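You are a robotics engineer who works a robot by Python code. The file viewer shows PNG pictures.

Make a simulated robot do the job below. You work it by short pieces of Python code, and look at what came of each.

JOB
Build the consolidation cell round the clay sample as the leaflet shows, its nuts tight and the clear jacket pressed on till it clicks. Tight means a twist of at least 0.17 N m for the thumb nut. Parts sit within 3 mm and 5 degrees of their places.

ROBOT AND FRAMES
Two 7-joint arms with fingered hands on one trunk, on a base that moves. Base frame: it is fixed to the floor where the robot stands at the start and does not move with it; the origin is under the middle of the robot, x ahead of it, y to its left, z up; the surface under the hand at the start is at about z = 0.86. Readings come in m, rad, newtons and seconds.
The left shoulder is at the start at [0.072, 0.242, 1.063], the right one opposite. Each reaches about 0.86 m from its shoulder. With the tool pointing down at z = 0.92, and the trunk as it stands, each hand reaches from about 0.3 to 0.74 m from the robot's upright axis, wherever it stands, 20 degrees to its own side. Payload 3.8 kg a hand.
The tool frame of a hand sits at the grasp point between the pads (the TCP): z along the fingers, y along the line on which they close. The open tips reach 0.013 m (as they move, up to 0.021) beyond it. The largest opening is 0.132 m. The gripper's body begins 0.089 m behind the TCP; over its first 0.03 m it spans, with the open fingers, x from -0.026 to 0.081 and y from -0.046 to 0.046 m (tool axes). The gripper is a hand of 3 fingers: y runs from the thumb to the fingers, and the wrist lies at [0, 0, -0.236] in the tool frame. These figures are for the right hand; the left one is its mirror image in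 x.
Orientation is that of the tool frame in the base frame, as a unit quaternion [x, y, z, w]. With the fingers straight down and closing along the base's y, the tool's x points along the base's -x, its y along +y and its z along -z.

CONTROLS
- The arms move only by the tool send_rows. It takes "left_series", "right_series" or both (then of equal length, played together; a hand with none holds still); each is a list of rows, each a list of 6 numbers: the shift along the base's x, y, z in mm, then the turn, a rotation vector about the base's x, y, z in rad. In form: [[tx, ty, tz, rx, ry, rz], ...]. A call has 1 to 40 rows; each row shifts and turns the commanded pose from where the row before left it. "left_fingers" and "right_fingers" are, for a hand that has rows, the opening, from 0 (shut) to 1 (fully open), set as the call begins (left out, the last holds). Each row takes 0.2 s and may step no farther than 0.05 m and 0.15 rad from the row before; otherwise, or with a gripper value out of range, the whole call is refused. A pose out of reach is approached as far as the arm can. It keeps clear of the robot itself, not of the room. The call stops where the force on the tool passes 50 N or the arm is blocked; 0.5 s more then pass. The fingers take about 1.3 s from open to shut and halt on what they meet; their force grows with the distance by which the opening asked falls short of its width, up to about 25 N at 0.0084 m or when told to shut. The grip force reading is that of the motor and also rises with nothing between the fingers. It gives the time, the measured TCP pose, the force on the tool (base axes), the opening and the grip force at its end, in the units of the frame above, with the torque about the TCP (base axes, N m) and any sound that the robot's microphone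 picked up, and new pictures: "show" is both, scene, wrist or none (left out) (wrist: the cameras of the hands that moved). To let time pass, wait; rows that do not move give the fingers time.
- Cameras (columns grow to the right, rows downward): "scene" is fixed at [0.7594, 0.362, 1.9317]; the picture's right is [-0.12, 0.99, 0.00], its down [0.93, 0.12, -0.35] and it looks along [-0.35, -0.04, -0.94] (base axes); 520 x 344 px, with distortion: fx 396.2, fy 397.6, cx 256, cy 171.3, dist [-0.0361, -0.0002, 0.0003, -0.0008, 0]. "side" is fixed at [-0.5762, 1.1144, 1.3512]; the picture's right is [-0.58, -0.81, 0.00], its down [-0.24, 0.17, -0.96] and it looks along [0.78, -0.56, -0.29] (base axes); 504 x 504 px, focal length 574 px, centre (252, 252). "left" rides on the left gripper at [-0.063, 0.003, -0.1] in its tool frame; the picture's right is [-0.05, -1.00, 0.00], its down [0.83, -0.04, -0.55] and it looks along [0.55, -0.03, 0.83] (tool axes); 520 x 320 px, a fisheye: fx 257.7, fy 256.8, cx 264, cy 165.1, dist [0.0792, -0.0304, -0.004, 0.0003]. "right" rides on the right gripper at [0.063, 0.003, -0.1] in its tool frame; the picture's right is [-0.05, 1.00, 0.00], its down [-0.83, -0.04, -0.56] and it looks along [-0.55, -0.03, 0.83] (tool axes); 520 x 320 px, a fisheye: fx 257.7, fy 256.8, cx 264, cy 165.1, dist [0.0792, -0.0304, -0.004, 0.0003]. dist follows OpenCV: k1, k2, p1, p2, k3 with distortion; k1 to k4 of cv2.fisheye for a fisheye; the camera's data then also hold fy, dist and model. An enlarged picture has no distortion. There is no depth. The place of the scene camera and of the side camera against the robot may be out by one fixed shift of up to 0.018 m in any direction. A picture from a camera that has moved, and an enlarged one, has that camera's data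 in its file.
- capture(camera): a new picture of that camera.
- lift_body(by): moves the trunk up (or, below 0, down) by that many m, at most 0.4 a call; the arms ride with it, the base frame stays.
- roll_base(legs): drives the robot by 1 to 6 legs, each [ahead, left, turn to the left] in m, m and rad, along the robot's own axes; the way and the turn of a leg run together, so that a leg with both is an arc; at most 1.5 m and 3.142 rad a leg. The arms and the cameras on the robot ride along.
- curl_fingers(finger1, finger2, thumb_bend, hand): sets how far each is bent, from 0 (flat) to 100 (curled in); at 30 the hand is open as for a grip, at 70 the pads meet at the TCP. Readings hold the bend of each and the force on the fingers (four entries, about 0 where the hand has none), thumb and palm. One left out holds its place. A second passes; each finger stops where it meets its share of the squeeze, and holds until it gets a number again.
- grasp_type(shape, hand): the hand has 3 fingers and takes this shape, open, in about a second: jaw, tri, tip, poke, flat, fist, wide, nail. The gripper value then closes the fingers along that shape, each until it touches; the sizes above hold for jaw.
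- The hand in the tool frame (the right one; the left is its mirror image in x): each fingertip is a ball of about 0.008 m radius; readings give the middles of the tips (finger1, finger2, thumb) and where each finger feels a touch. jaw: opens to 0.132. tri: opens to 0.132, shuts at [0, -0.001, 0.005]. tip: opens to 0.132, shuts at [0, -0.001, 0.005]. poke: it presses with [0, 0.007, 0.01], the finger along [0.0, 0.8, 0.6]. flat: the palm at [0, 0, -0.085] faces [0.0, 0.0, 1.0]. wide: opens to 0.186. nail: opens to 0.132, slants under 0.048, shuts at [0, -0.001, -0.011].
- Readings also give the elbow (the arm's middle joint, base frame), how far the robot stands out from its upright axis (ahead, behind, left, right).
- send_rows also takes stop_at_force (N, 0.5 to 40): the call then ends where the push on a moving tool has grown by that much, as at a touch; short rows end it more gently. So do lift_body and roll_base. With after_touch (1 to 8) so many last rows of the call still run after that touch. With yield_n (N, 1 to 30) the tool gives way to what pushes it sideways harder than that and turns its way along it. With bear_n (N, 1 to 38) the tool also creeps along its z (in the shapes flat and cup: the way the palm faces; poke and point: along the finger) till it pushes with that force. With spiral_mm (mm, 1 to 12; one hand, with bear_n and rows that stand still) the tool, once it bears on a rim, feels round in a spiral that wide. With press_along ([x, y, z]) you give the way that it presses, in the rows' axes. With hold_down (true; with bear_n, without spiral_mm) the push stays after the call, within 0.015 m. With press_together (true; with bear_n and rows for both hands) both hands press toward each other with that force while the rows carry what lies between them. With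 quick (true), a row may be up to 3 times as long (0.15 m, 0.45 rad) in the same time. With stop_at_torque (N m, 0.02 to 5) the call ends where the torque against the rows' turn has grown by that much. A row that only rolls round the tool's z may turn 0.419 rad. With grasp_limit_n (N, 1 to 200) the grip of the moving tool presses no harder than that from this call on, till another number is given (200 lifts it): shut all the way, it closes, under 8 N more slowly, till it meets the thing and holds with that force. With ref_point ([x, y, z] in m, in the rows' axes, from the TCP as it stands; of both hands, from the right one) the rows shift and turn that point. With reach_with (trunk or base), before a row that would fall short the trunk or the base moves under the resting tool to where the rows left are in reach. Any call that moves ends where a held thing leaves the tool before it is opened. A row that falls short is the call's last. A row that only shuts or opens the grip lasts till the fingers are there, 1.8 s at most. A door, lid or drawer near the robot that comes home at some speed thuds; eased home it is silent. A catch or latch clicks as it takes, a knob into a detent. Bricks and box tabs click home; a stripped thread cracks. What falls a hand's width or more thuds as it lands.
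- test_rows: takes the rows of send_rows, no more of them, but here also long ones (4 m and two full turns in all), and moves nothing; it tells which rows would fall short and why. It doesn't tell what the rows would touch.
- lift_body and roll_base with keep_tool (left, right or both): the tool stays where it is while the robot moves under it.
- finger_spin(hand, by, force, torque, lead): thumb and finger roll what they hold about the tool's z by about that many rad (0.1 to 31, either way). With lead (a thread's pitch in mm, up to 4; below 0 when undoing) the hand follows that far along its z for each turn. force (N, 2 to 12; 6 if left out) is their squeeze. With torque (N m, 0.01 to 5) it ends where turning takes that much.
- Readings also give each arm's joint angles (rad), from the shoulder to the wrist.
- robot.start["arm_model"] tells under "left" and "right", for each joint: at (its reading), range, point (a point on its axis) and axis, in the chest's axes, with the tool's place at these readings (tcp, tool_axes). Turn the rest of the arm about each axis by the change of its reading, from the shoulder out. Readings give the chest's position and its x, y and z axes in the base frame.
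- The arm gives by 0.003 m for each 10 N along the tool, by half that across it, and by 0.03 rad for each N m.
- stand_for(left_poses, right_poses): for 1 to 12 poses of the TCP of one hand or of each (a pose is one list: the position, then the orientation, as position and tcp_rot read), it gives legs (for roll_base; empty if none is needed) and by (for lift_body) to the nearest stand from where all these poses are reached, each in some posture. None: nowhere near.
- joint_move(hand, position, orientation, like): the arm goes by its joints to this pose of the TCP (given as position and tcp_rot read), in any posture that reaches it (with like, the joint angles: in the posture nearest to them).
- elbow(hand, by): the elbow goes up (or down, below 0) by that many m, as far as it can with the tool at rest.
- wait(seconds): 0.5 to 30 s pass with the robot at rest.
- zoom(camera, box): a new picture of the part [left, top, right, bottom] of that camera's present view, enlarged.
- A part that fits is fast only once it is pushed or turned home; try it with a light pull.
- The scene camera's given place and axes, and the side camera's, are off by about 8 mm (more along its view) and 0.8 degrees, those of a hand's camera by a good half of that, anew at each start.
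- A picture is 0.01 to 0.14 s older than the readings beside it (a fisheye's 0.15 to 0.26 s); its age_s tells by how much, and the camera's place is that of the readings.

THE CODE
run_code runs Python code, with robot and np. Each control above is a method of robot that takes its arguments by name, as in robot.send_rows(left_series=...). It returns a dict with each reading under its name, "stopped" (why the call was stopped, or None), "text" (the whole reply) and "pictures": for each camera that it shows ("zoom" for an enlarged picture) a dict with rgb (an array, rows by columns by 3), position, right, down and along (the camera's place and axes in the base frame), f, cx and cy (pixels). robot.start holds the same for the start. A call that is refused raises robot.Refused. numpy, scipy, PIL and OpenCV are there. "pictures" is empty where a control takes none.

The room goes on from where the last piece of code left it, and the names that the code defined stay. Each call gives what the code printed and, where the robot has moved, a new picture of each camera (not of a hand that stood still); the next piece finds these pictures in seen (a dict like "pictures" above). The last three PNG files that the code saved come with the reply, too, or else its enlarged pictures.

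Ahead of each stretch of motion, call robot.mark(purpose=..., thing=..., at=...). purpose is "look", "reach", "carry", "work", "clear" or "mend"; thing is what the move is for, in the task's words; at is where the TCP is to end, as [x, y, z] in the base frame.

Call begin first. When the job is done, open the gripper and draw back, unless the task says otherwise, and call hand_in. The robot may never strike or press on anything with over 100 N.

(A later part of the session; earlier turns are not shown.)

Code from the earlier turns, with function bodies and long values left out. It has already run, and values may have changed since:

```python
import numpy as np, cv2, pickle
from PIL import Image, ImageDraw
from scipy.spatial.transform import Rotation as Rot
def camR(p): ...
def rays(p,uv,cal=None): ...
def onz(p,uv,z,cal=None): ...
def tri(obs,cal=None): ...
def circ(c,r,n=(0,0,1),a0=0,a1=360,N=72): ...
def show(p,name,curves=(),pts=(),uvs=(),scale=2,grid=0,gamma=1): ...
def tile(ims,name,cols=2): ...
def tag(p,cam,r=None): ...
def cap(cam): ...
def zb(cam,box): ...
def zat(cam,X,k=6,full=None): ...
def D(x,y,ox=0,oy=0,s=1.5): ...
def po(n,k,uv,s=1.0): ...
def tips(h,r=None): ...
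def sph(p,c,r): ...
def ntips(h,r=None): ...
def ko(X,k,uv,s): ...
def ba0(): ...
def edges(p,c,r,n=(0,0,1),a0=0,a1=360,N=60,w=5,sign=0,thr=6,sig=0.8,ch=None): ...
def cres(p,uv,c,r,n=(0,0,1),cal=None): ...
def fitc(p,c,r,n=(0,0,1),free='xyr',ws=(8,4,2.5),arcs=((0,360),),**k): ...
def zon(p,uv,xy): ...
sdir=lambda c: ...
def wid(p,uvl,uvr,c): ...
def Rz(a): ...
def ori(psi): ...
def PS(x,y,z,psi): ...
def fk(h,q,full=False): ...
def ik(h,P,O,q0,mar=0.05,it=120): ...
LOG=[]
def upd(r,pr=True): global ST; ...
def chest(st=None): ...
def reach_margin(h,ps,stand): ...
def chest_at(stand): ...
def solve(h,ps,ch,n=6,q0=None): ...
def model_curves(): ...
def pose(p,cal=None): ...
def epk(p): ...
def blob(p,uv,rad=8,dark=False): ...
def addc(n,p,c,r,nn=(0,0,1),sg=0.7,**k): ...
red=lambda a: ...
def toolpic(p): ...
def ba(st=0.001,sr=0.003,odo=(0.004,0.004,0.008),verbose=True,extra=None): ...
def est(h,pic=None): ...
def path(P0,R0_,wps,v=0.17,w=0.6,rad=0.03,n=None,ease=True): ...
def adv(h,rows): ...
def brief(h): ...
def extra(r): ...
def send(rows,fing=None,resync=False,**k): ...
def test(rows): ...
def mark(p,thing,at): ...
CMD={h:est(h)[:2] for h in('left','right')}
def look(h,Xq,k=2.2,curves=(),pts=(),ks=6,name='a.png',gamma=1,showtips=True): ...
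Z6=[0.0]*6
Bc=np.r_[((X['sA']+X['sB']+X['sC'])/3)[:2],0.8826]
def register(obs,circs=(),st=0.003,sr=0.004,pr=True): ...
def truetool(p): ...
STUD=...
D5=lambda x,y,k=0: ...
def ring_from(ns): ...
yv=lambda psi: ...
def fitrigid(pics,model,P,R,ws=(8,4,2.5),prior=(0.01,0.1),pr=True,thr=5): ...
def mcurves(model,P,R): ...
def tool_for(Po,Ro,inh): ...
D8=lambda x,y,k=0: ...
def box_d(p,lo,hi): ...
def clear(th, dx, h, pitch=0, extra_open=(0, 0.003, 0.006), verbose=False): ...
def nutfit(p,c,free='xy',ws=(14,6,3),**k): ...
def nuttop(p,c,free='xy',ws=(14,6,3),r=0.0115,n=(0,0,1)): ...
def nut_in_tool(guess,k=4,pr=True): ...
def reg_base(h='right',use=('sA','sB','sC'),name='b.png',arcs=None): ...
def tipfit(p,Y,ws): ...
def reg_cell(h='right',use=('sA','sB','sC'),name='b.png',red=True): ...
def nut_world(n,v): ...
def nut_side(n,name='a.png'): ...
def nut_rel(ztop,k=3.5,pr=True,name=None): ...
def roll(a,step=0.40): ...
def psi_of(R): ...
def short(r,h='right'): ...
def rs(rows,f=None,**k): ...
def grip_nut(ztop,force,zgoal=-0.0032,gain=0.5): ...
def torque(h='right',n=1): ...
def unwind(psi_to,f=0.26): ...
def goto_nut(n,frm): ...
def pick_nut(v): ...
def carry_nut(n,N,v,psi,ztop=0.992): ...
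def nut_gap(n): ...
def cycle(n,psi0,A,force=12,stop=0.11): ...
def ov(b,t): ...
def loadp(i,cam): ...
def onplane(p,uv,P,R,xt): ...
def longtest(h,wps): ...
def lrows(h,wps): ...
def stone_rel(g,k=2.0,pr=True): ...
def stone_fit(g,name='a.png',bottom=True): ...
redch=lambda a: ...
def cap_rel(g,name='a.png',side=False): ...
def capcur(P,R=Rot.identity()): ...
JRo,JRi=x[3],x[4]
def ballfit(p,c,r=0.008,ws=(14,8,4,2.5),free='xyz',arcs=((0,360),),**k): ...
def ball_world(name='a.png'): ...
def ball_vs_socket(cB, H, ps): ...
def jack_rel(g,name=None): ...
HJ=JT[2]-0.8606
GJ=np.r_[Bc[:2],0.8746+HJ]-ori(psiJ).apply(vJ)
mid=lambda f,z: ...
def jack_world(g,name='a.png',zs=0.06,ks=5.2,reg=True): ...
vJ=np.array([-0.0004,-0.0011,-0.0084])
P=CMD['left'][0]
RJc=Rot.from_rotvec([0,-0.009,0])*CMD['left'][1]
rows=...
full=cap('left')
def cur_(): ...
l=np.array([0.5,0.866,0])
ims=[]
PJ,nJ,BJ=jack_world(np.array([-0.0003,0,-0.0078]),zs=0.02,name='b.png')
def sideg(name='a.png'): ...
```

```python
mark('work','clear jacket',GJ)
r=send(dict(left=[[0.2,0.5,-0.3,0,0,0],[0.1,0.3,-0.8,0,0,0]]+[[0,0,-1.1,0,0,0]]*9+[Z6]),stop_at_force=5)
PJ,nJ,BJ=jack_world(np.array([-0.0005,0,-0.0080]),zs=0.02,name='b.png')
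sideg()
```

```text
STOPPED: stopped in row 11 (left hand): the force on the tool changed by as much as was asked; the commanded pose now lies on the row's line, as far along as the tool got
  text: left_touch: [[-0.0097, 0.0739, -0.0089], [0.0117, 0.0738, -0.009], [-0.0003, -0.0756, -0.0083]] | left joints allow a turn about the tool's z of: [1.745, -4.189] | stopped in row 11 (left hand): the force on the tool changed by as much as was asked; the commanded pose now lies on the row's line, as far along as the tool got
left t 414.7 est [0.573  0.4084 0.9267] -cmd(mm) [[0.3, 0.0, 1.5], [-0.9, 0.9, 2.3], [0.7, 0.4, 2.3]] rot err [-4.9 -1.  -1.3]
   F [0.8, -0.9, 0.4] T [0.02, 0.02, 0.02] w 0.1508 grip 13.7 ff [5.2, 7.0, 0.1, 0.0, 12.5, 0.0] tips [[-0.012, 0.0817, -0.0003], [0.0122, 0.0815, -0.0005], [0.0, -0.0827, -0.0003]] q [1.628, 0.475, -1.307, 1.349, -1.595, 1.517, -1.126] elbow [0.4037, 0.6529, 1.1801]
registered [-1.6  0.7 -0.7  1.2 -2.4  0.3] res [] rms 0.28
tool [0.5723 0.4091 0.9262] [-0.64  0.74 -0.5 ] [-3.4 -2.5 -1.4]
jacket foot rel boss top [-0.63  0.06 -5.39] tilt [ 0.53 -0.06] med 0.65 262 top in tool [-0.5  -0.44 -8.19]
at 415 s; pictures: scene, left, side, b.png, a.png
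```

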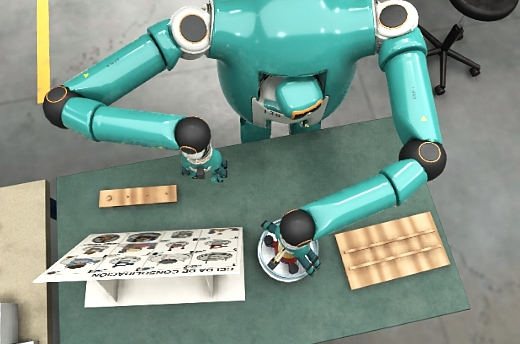

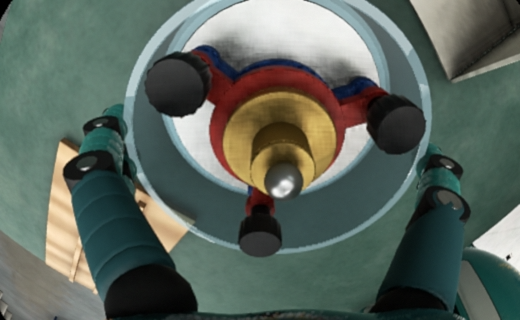

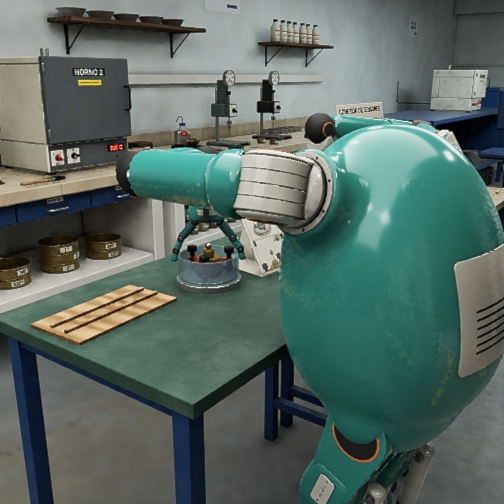

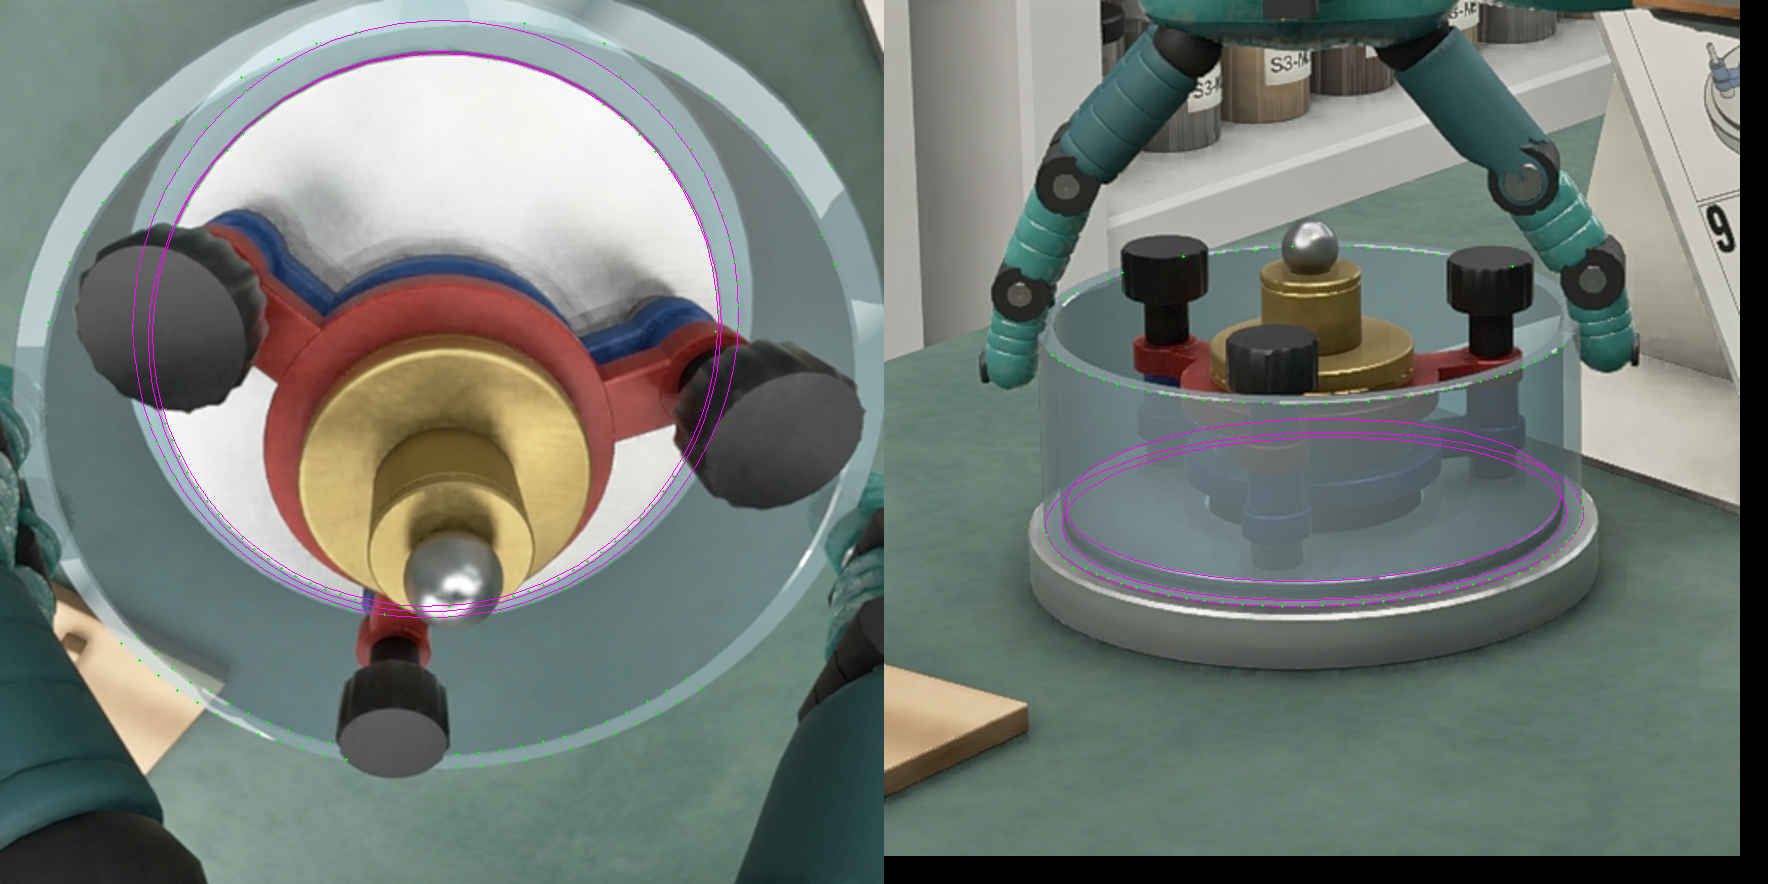

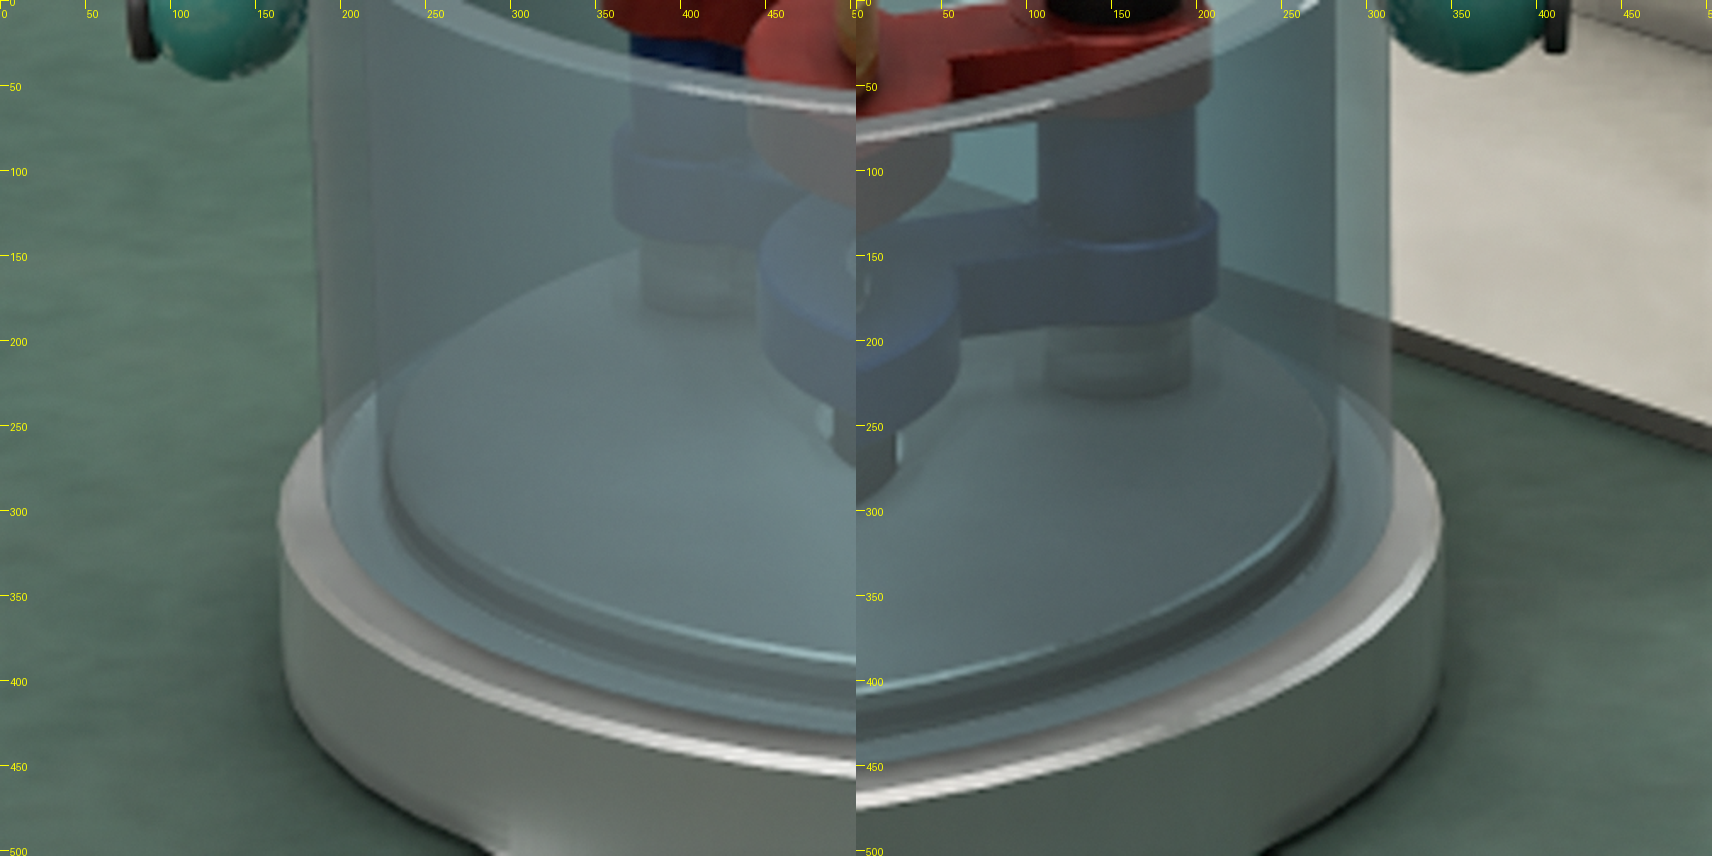

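```python
r=send(dict(left=[Z6]+[[0,0,-1.0,0,0,0]]*12+[Z6]),dict(left=0.0),grasp_limit_n=24,stop_at_force=24)
print([l for l in r['text'].split('\n') if 'sound' in l.lower() or 'click' in l.lower()])
PJ,nJ,BJ=jack_world(np.array([-0.0005,0,-0.0090]),zs=0.02,name='b.png')
sideg()
```

```text
text: left_touch: [[-0.0101, 0.0743, -0.0101], [0.0107, 0.0739, -0.0099], [0.0, -0.0746, -0.009]] | left joints allow a turn about the tool's z of: [1.745, -4.189] | heard: snap
left t 417.7 est [0.5732 0.4079 0.9249] -cmd(mm) [[0.7, -0.8, 10.8], [0.8, -1.1, 10.6], [-0.9, 0.4, 9.1]] rot err [-7.7 -5.3 -1.3]
   F [-2.2, 1.7, 22.2] T [-0.03, 0.02, 0.01] w 0.1485 grip 24.1 ff [12.0, 11.3, 0.0, 0.1, 22.1, 0.0] tips [[-0.0114, 0.081, 0.001], [0.0116, 0.0822, 0.0013], [-0.0001, -0.0822, -0.0012]] q [1.625, 0.469, -1.309, 1.34, -1.6, 1.508, -1.129] elbow [0.4027, 0.6534, 1.1764]
[]
registered [ 0.1  0.1  0.5 -1.8 -1.9 -0.4] res [] rms 0.3
tool [0.5723 0.4087 0.9242] [-0.65  0.27  9.49] [-8.8 -7.3 -2.6]
jacket foot rel boss top [-0.85 -0.12 -6.66] tilt [ 0.5  -0.21] med 0.46 198 top in tool [-0.28 -0.48 -8.93]
at 418 s; pictures: scene, side, b.png, a.png
```

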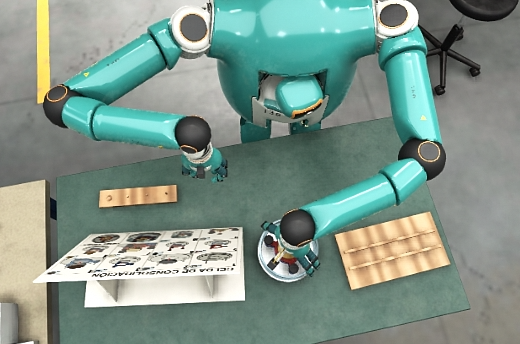

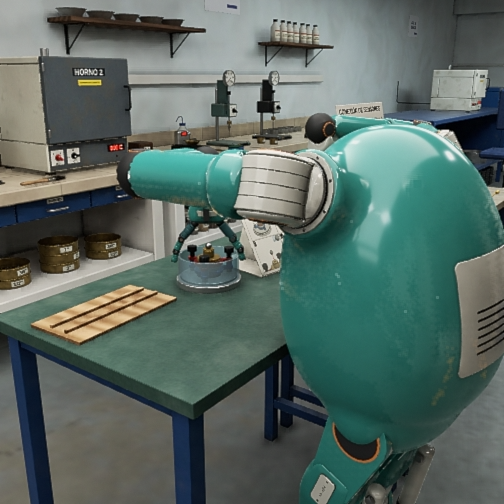

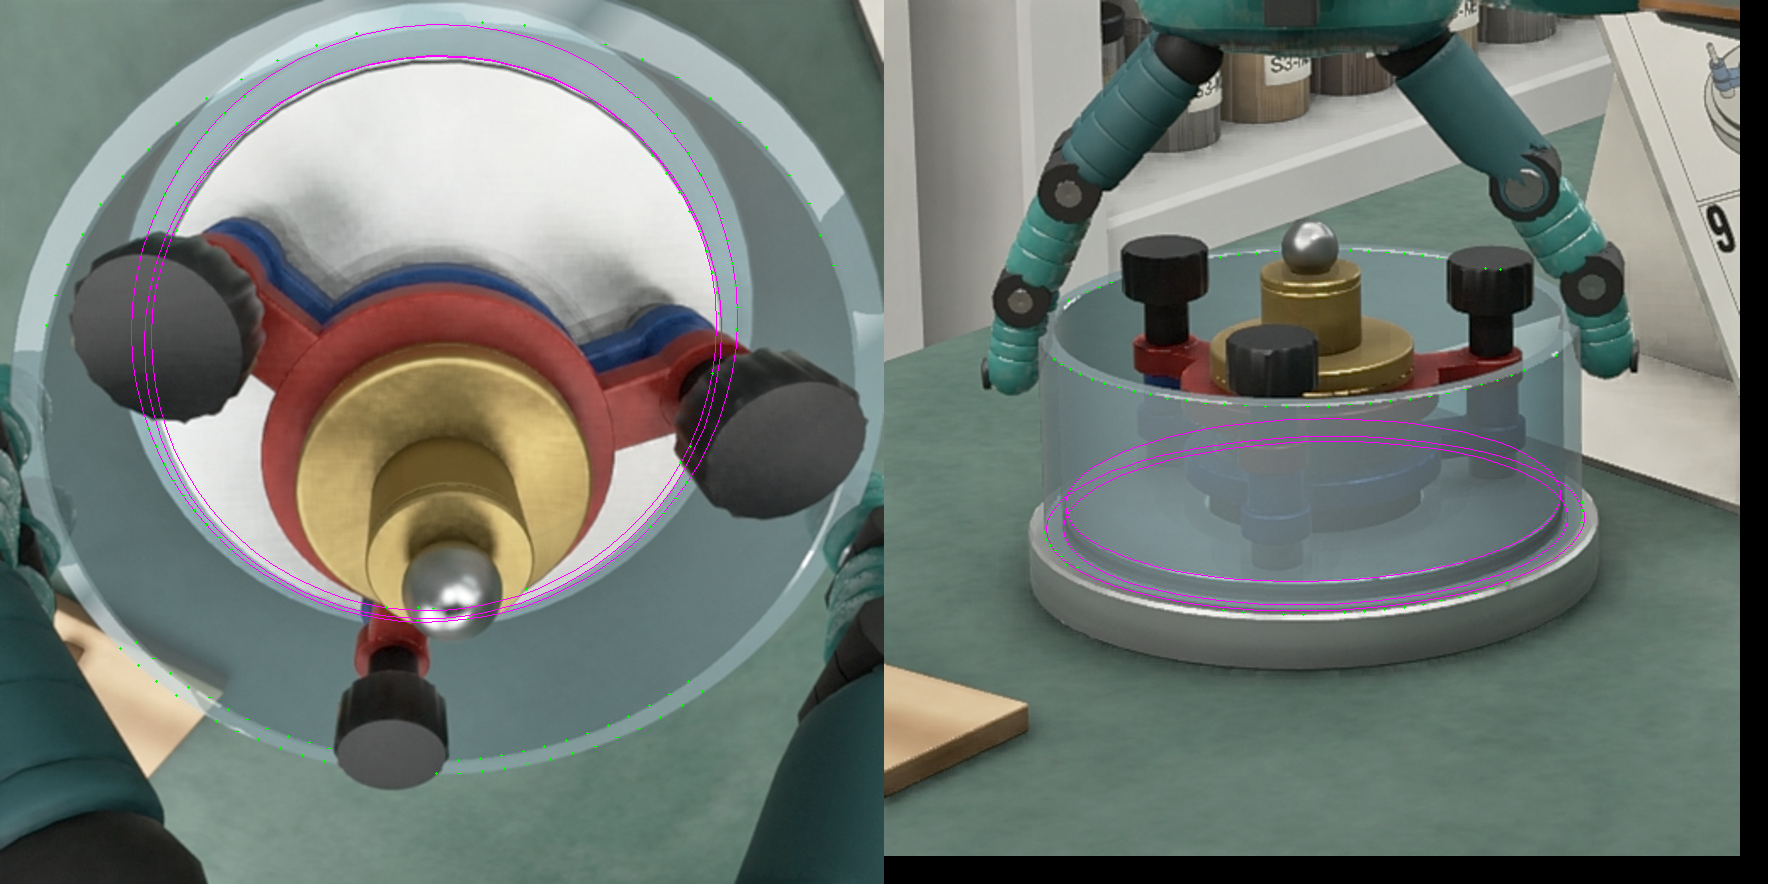

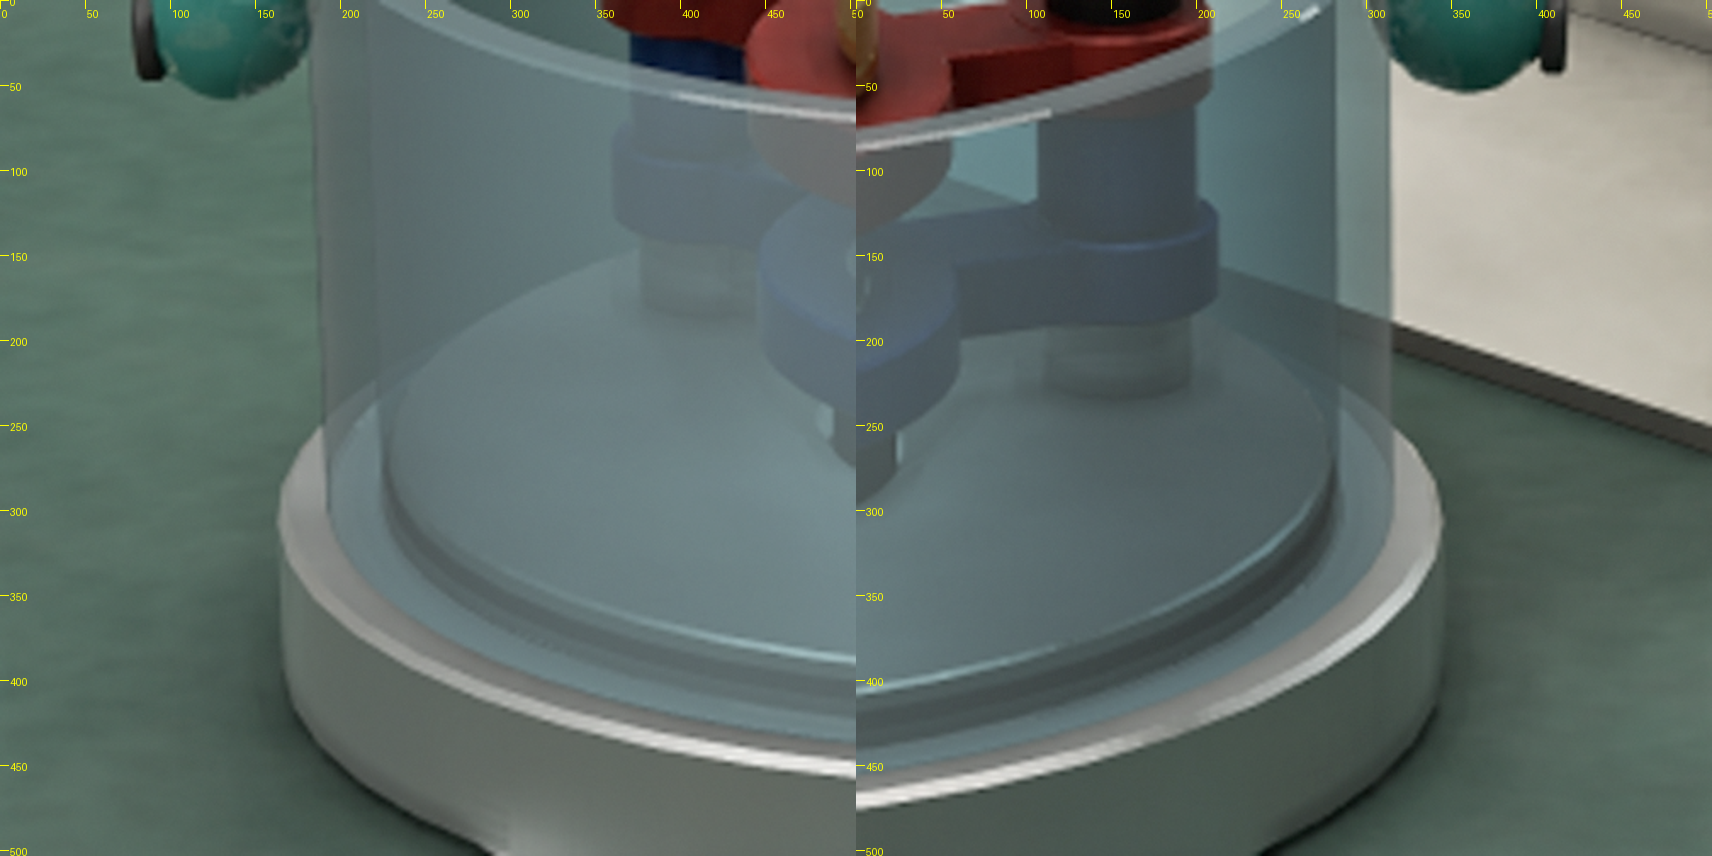

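```python
r=send(dict(left=[[0,0,3.5,0,0,0],[0,0,4,0,0,0],[0,0,2.5,0,0,0],[0,0,1.5,0,0,0],[0,0,1.3,0,0,0],Z6,Z6]))
sideg()
```

```text
text: left_mean force: [1.51, -2.55, -4.08] | left_touch: [[-0.0099, 0.0746, -0.0082], [0.0104, 0.0735, -0.0078], [-0.0003, -0.076, -0.0074]] | right_mean force: [0.04, 0.01, 0.03] | left joints allow a turn about the tool's z of: [1.745, -4.189]
left t 419.2 est [0.5736 0.4091 0.9264] -cmd(mm) [[0.6, -0.3, -1.2], [-0.3, 0.9, -1.3], [1.7, 1.4, -0.9]] rot err [ 1.8  1.1 -2.2]
   F [2.2, -1.1, -4.3] T [-0.04, 0.05, -0.07] w 0.1464 grip 23.6 ff [12.9, 12.1, 0.0, 0.0, 24.5, 0.0] tips [[-0.0117, 0.08, 0.0006], [0.0118, 0.0814, 0.0014], [0.0003, -0.0829, -0.001]] q [1.632, 0.471, -1.309, 1.342, -1.593, 1.52, -1.127] elbow [0.3996, 0.652, 1.1787]
at 419 s; pictures: scene, side, a.png
```

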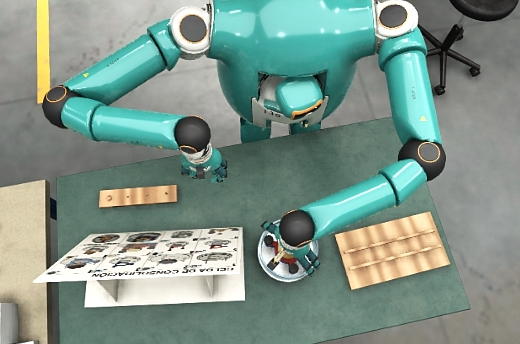

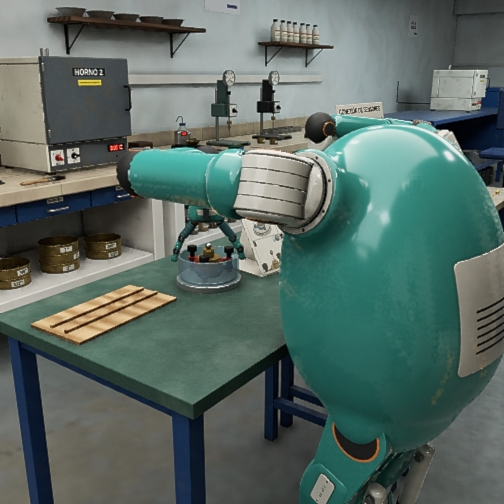

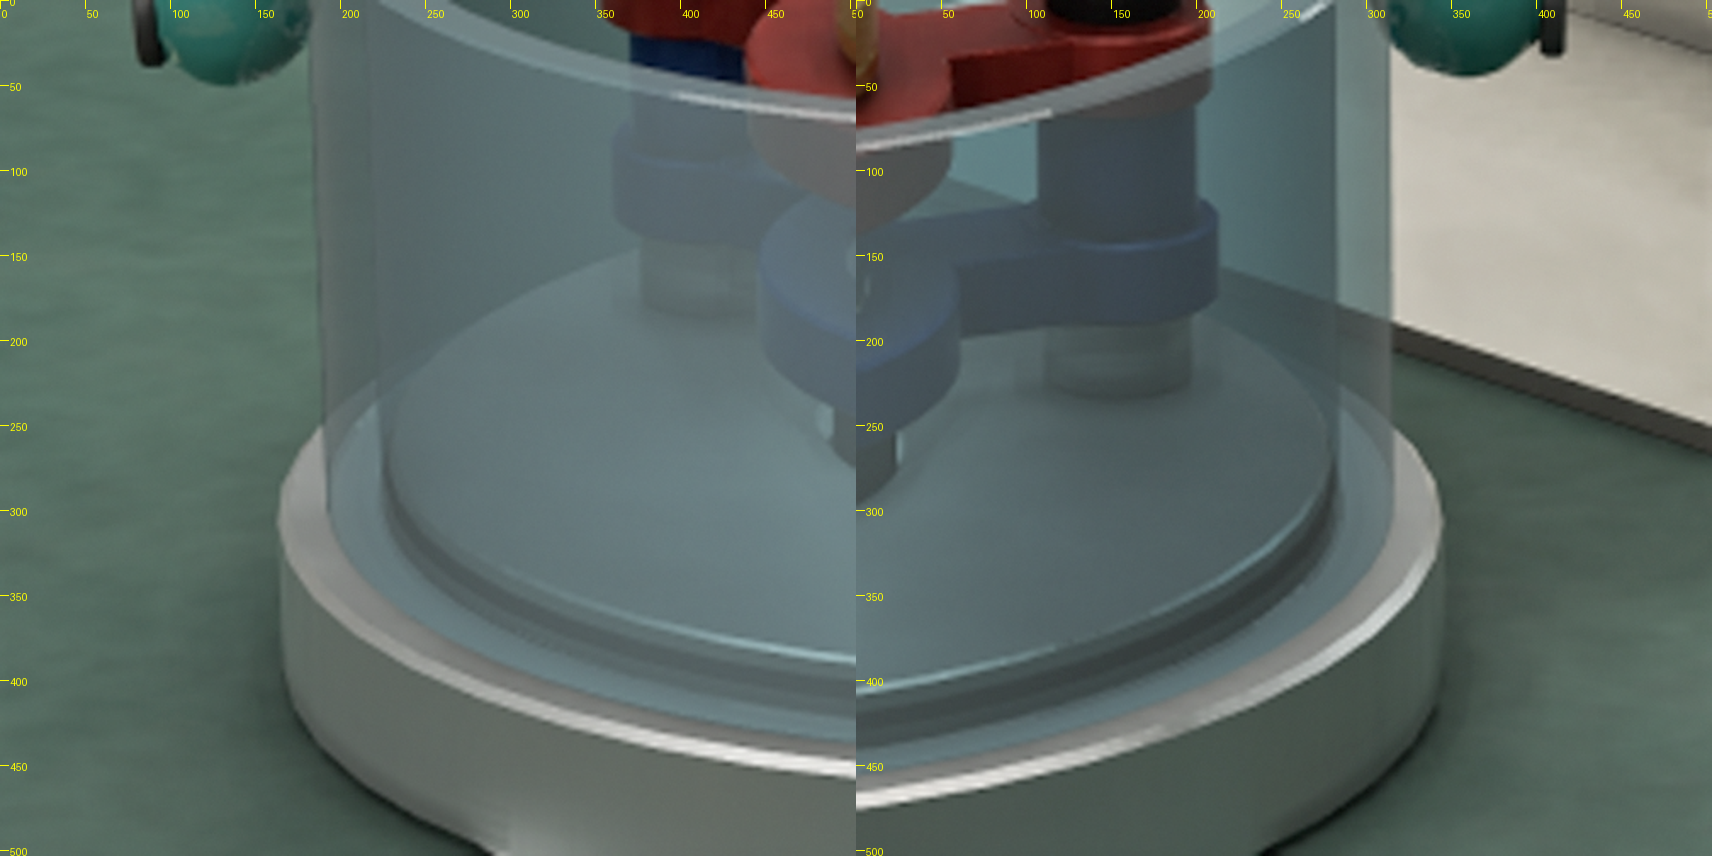

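```python
P=CMD['left'][0]; PE=np.array([0.46,0.60,1.04])
mark('clear','clear jacket',PE)
rows=[[0,0,-1.2,0,0,0],Z6,Z6,Z6]; P1=P+[0,0,-0.0012]
rows+=path(P1,CMD['left'][1],[([P[0],P[1],1.005],None),([P[0]-0.03,P[1]+0.05,1.035],None),(PE,ori(-35))],v=0.13,rad=0.015)+[Z6]
t=test(dict(left=rows)); assert 'every row' in t['text']
r=send(dict(left=rows,right=[Z6]),dict(left=0.93,right=0.6))
p1=zat('side',Bc+[0,0,0.03],6); p2=zat('scene',Bc+[0,0,0.03],5.5)
cur=[circ(np.r_[Bc[:2],0.8752+HJ],JRo),circ(np.r_[Bc[:2],0.8752],JRo),circ(np.r_[Bc[:2],0.9186],0.0356),circ(np.r_[Bc[:2],0.9492],0.0134)]+[circ(np.r_[STUD[n],0.9461],0.01155) for n in STUD]
tile([show(p1,None,scale=1.8,gamma=0.7),show(p2,None,scale=1.8,gamma=0.8)],'a.png')
tile([show(p1,None,scale=1.8,gamma=0.7,curves=cur+[sph(p1,np.r_[Bc[:2],0.9552],0.008)]),show(p2,None,scale=1.8,gamma=0.8,curves=cur+[sph(p2,np.r_[Bc[:2],0.9552],0.008)])],'b.png')
```

```text
test: every row is in reach
left fingertips at the last pose, as now bent (base frame): [[0.516, 0.658, 1.038], [0.496, 0.672, 1.038], [0.412, 0.531, 1.041]]
  text: left joints allow a turn about the tool's z of: [1.745, -4.189] | right joints allow a turn about the tool's z of: [3.142, -2.793]
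left t 423.2 est [0.4586 0.599  1.0394] -cmd(mm) [[-1.1, -2.0, -0.1], [-1.5, -0.5, -0.9], [-1.7, -0.6, -0.8]] rot err [-2.1  3.1 -3.2]
   F [0.1, -0.9, -0.2] T [0.0, 0.0, 0.0] w 0.1732 grip 0.1 ff [0.0, 0.0, 0.1, 0.1, 0.0, 0.0] tips [[-0.0109, 0.0941, -0.0077], [0.0122, 0.094, -0.008], [0.0, -0.0954, -0.0099]] q [1.569, 1.187, -1.091, 2.005, -1.374, 1.669, -1.143] elbow [0.2843, 0.8388, 1.2407]
right t 423.2 est [0.4303 0.1826 1.0005] -cmd(mm) [[-0.1, 1.8, 0.1], [-0.3, 3.2, 0.3], [1.2, 2.7, 1.2]] rot err [-1.8  1.4 -8.3]
   F [-0.1, -0.3, 0.1] T [0.02, -0.02, 0.01] w 0.0783 grip 0.0 ff [0.0, 0.1, 0.1, 0.1, 0.0, 0.0] tips [[0.0121, 0.0468, 0.0045], [-0.0127, 0.0481, 0.0045], [0.0006, -0.0483, 0.0043]] q [1.278, 1.297, -0.86, 2.361, 1.716, -1.684, -0.237] elbow [0.3801, -0.1104, 1.2009]
at 423 s; pictures: scene, right, left, side, a.png, b.png
```

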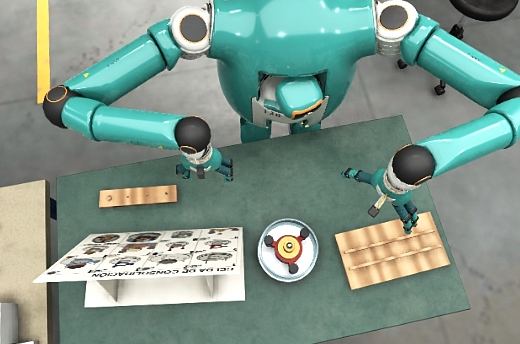

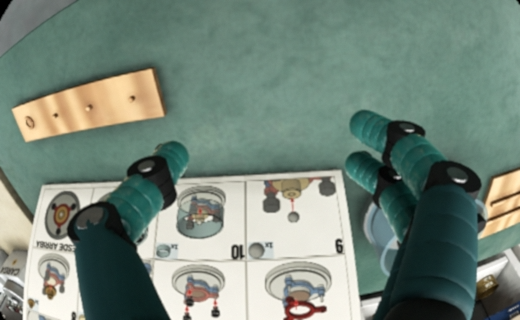

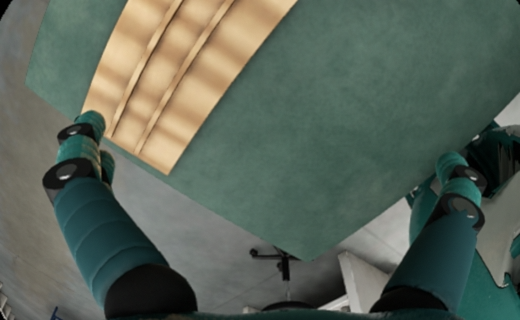

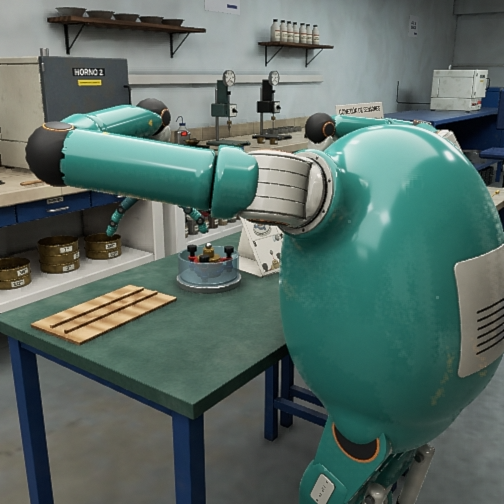

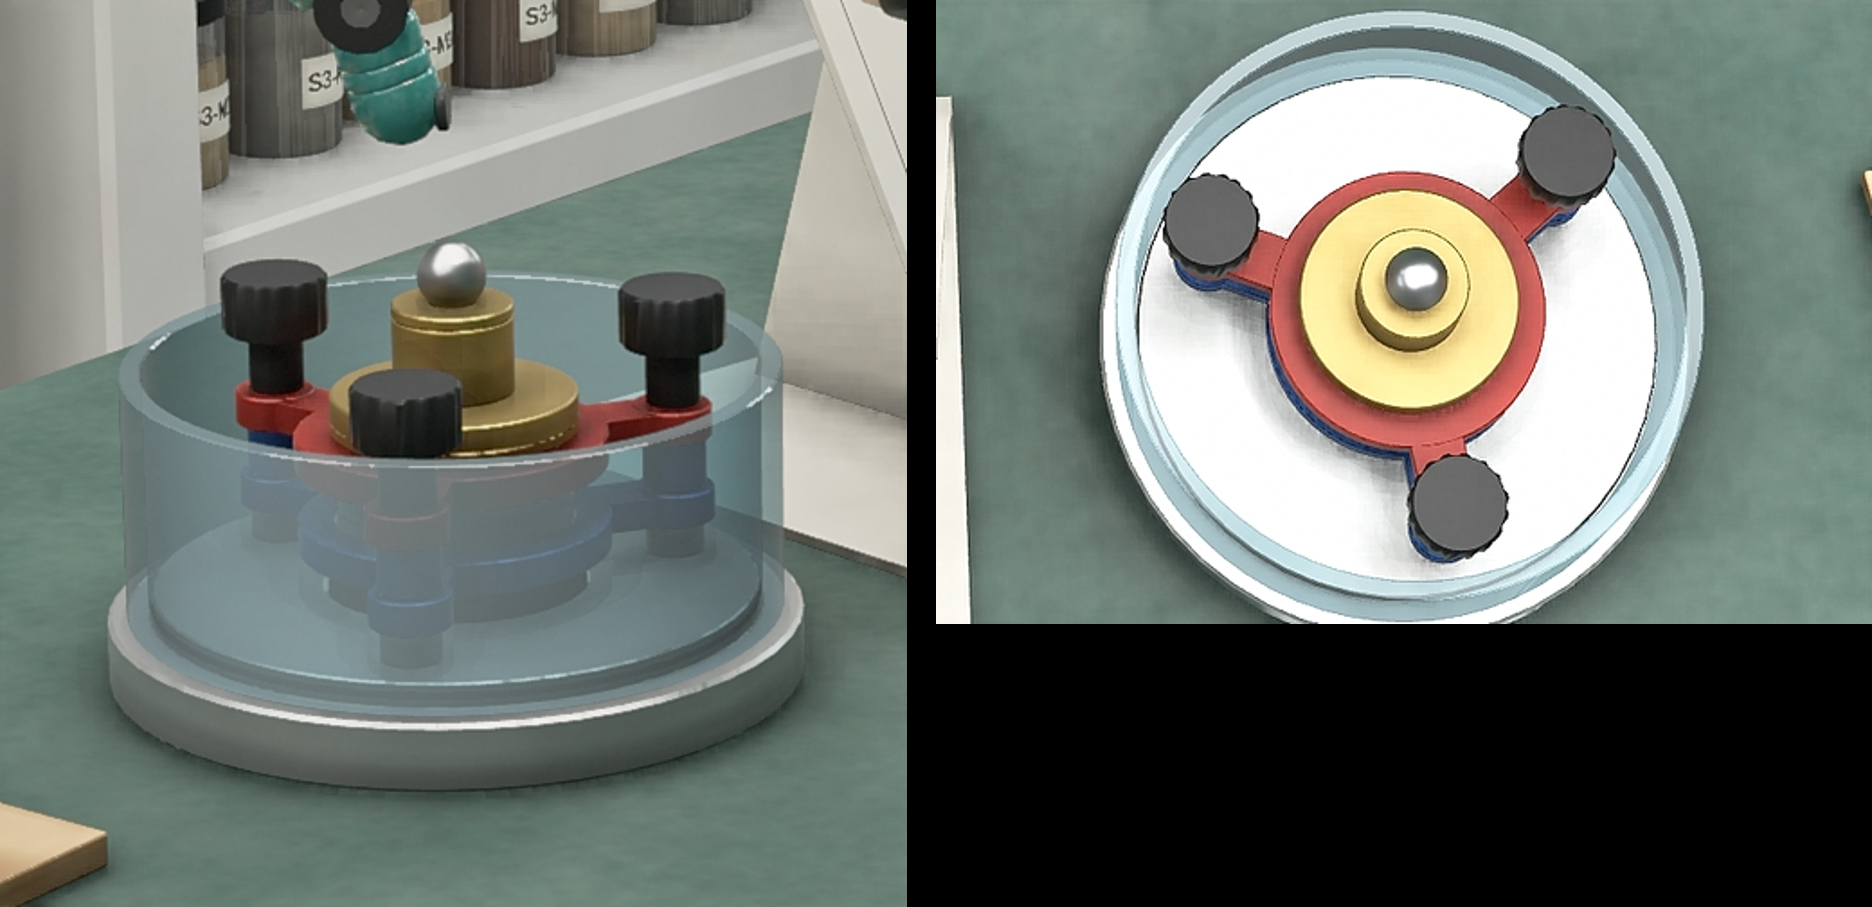

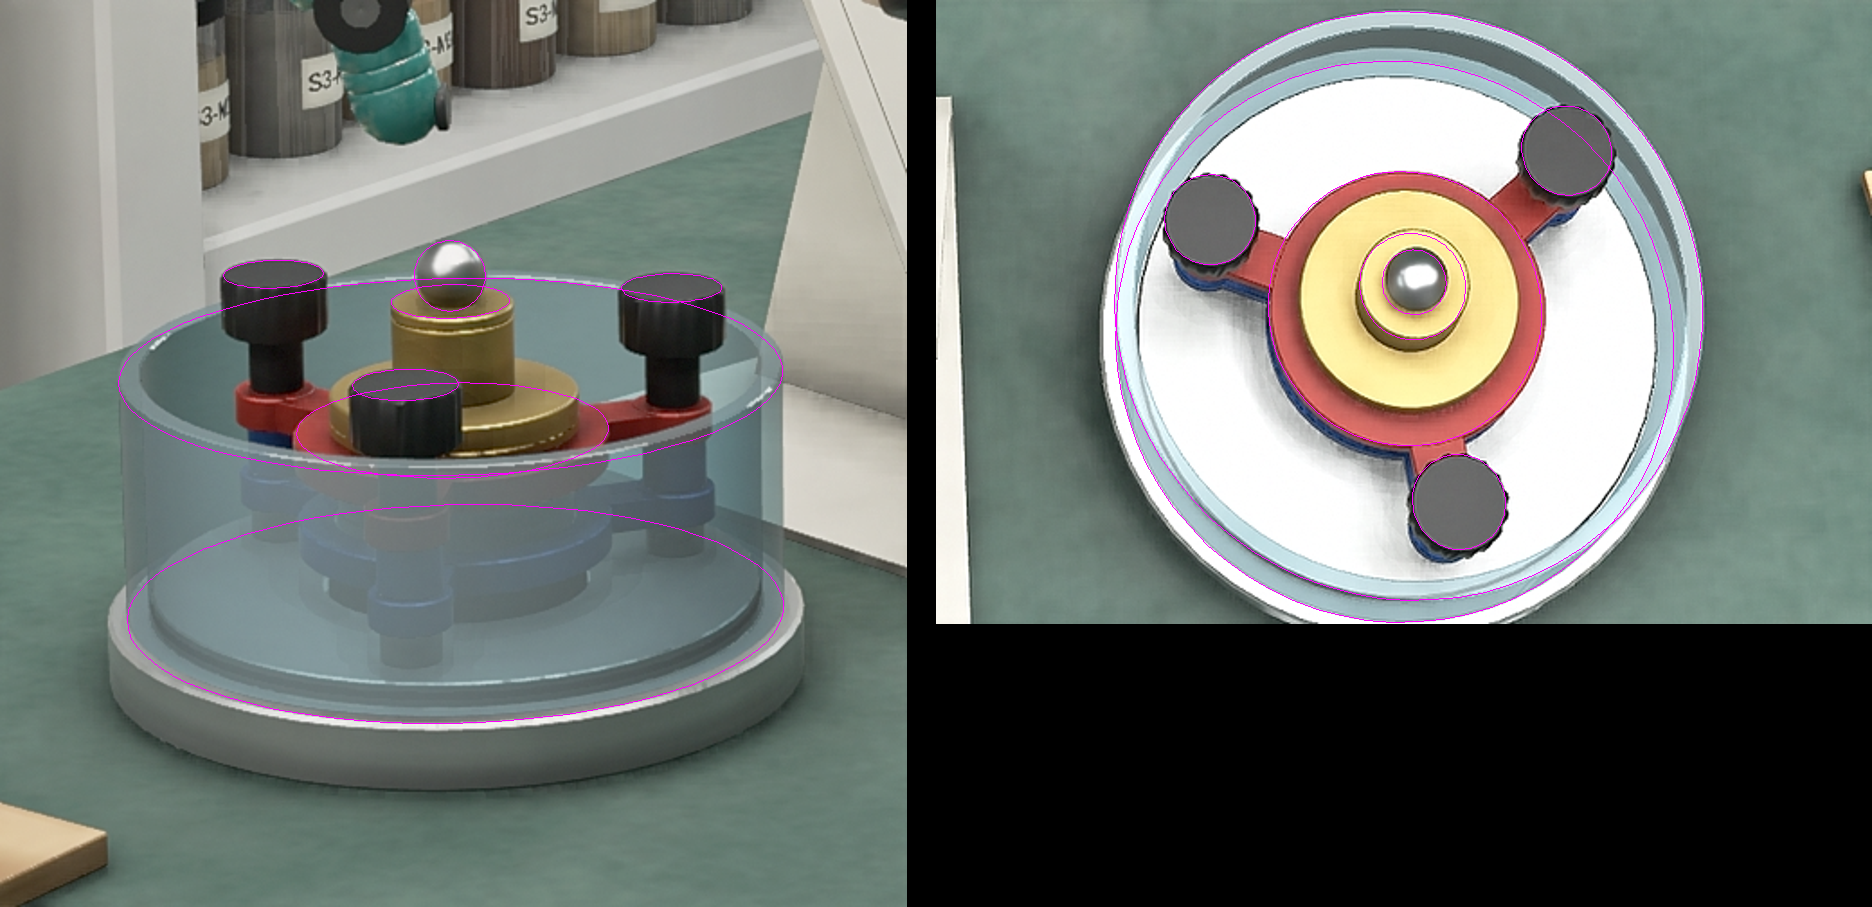

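```python
for l in LOG:
    h=[x for x in l.get('text','').split('\n') if x.startswith('heard')]
    if h: print(l.get('time_s'),h)
print(max((np.linalg.norm(l[k]),l['time_s'],k) for l in LOG for k in('left_ft_force','right_ft_force') if k in l))
z=zb('right',[150,170,350,320]); z['rgb']=np.ascontiguousarray(np.asarray(z['rgb'])[::-1,::-1]); Image.fromarray(z['rgb']).resize((1040,int(1040*z['rgb'].shape[0]/z['rgb'].shape[1]))).save('a.png')
```

```text
417.7 ['heard: snap']
(np.float64(22.373421732046264), 417.7, 'left_ft_force')
at 423 s; pictures: a.png
```

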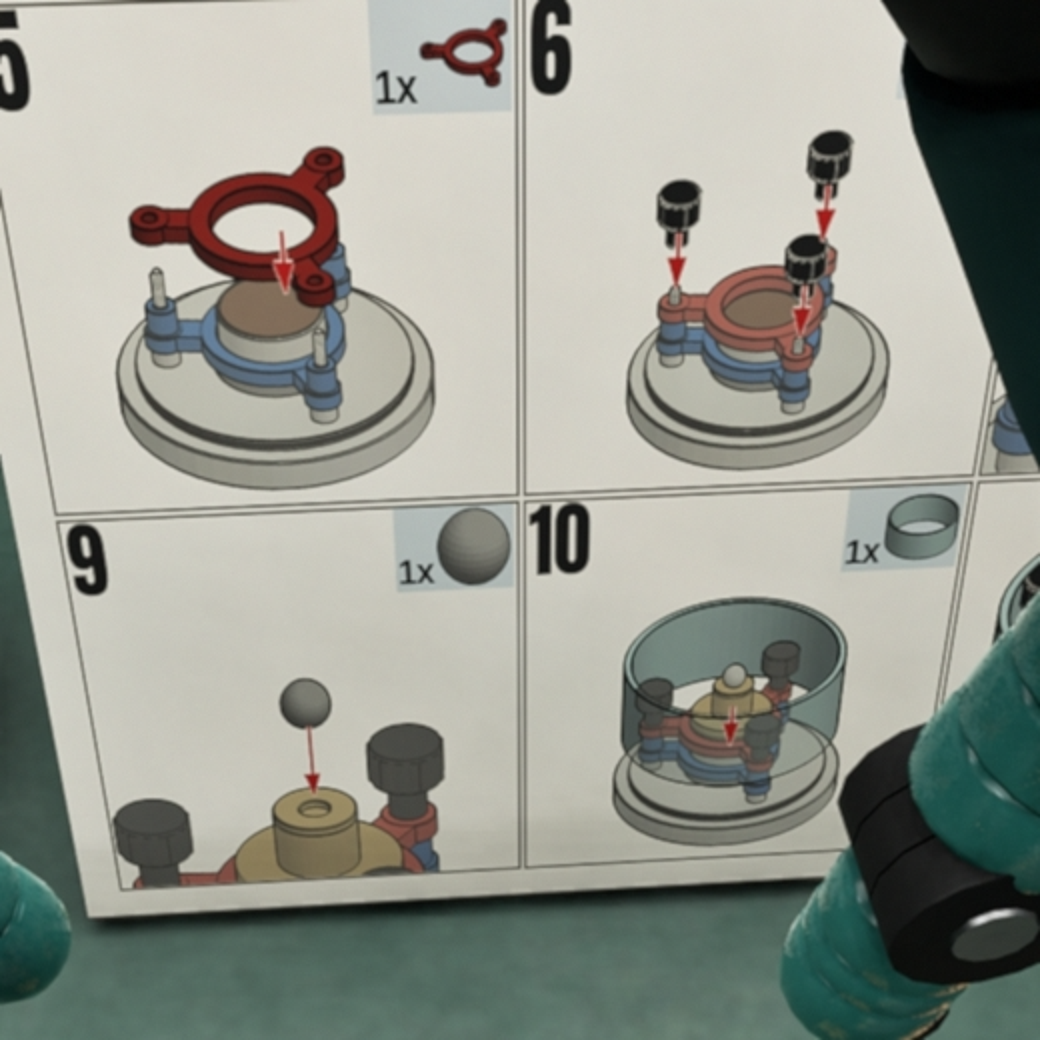

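Request:
hand_in()

```text
Handed in.
```

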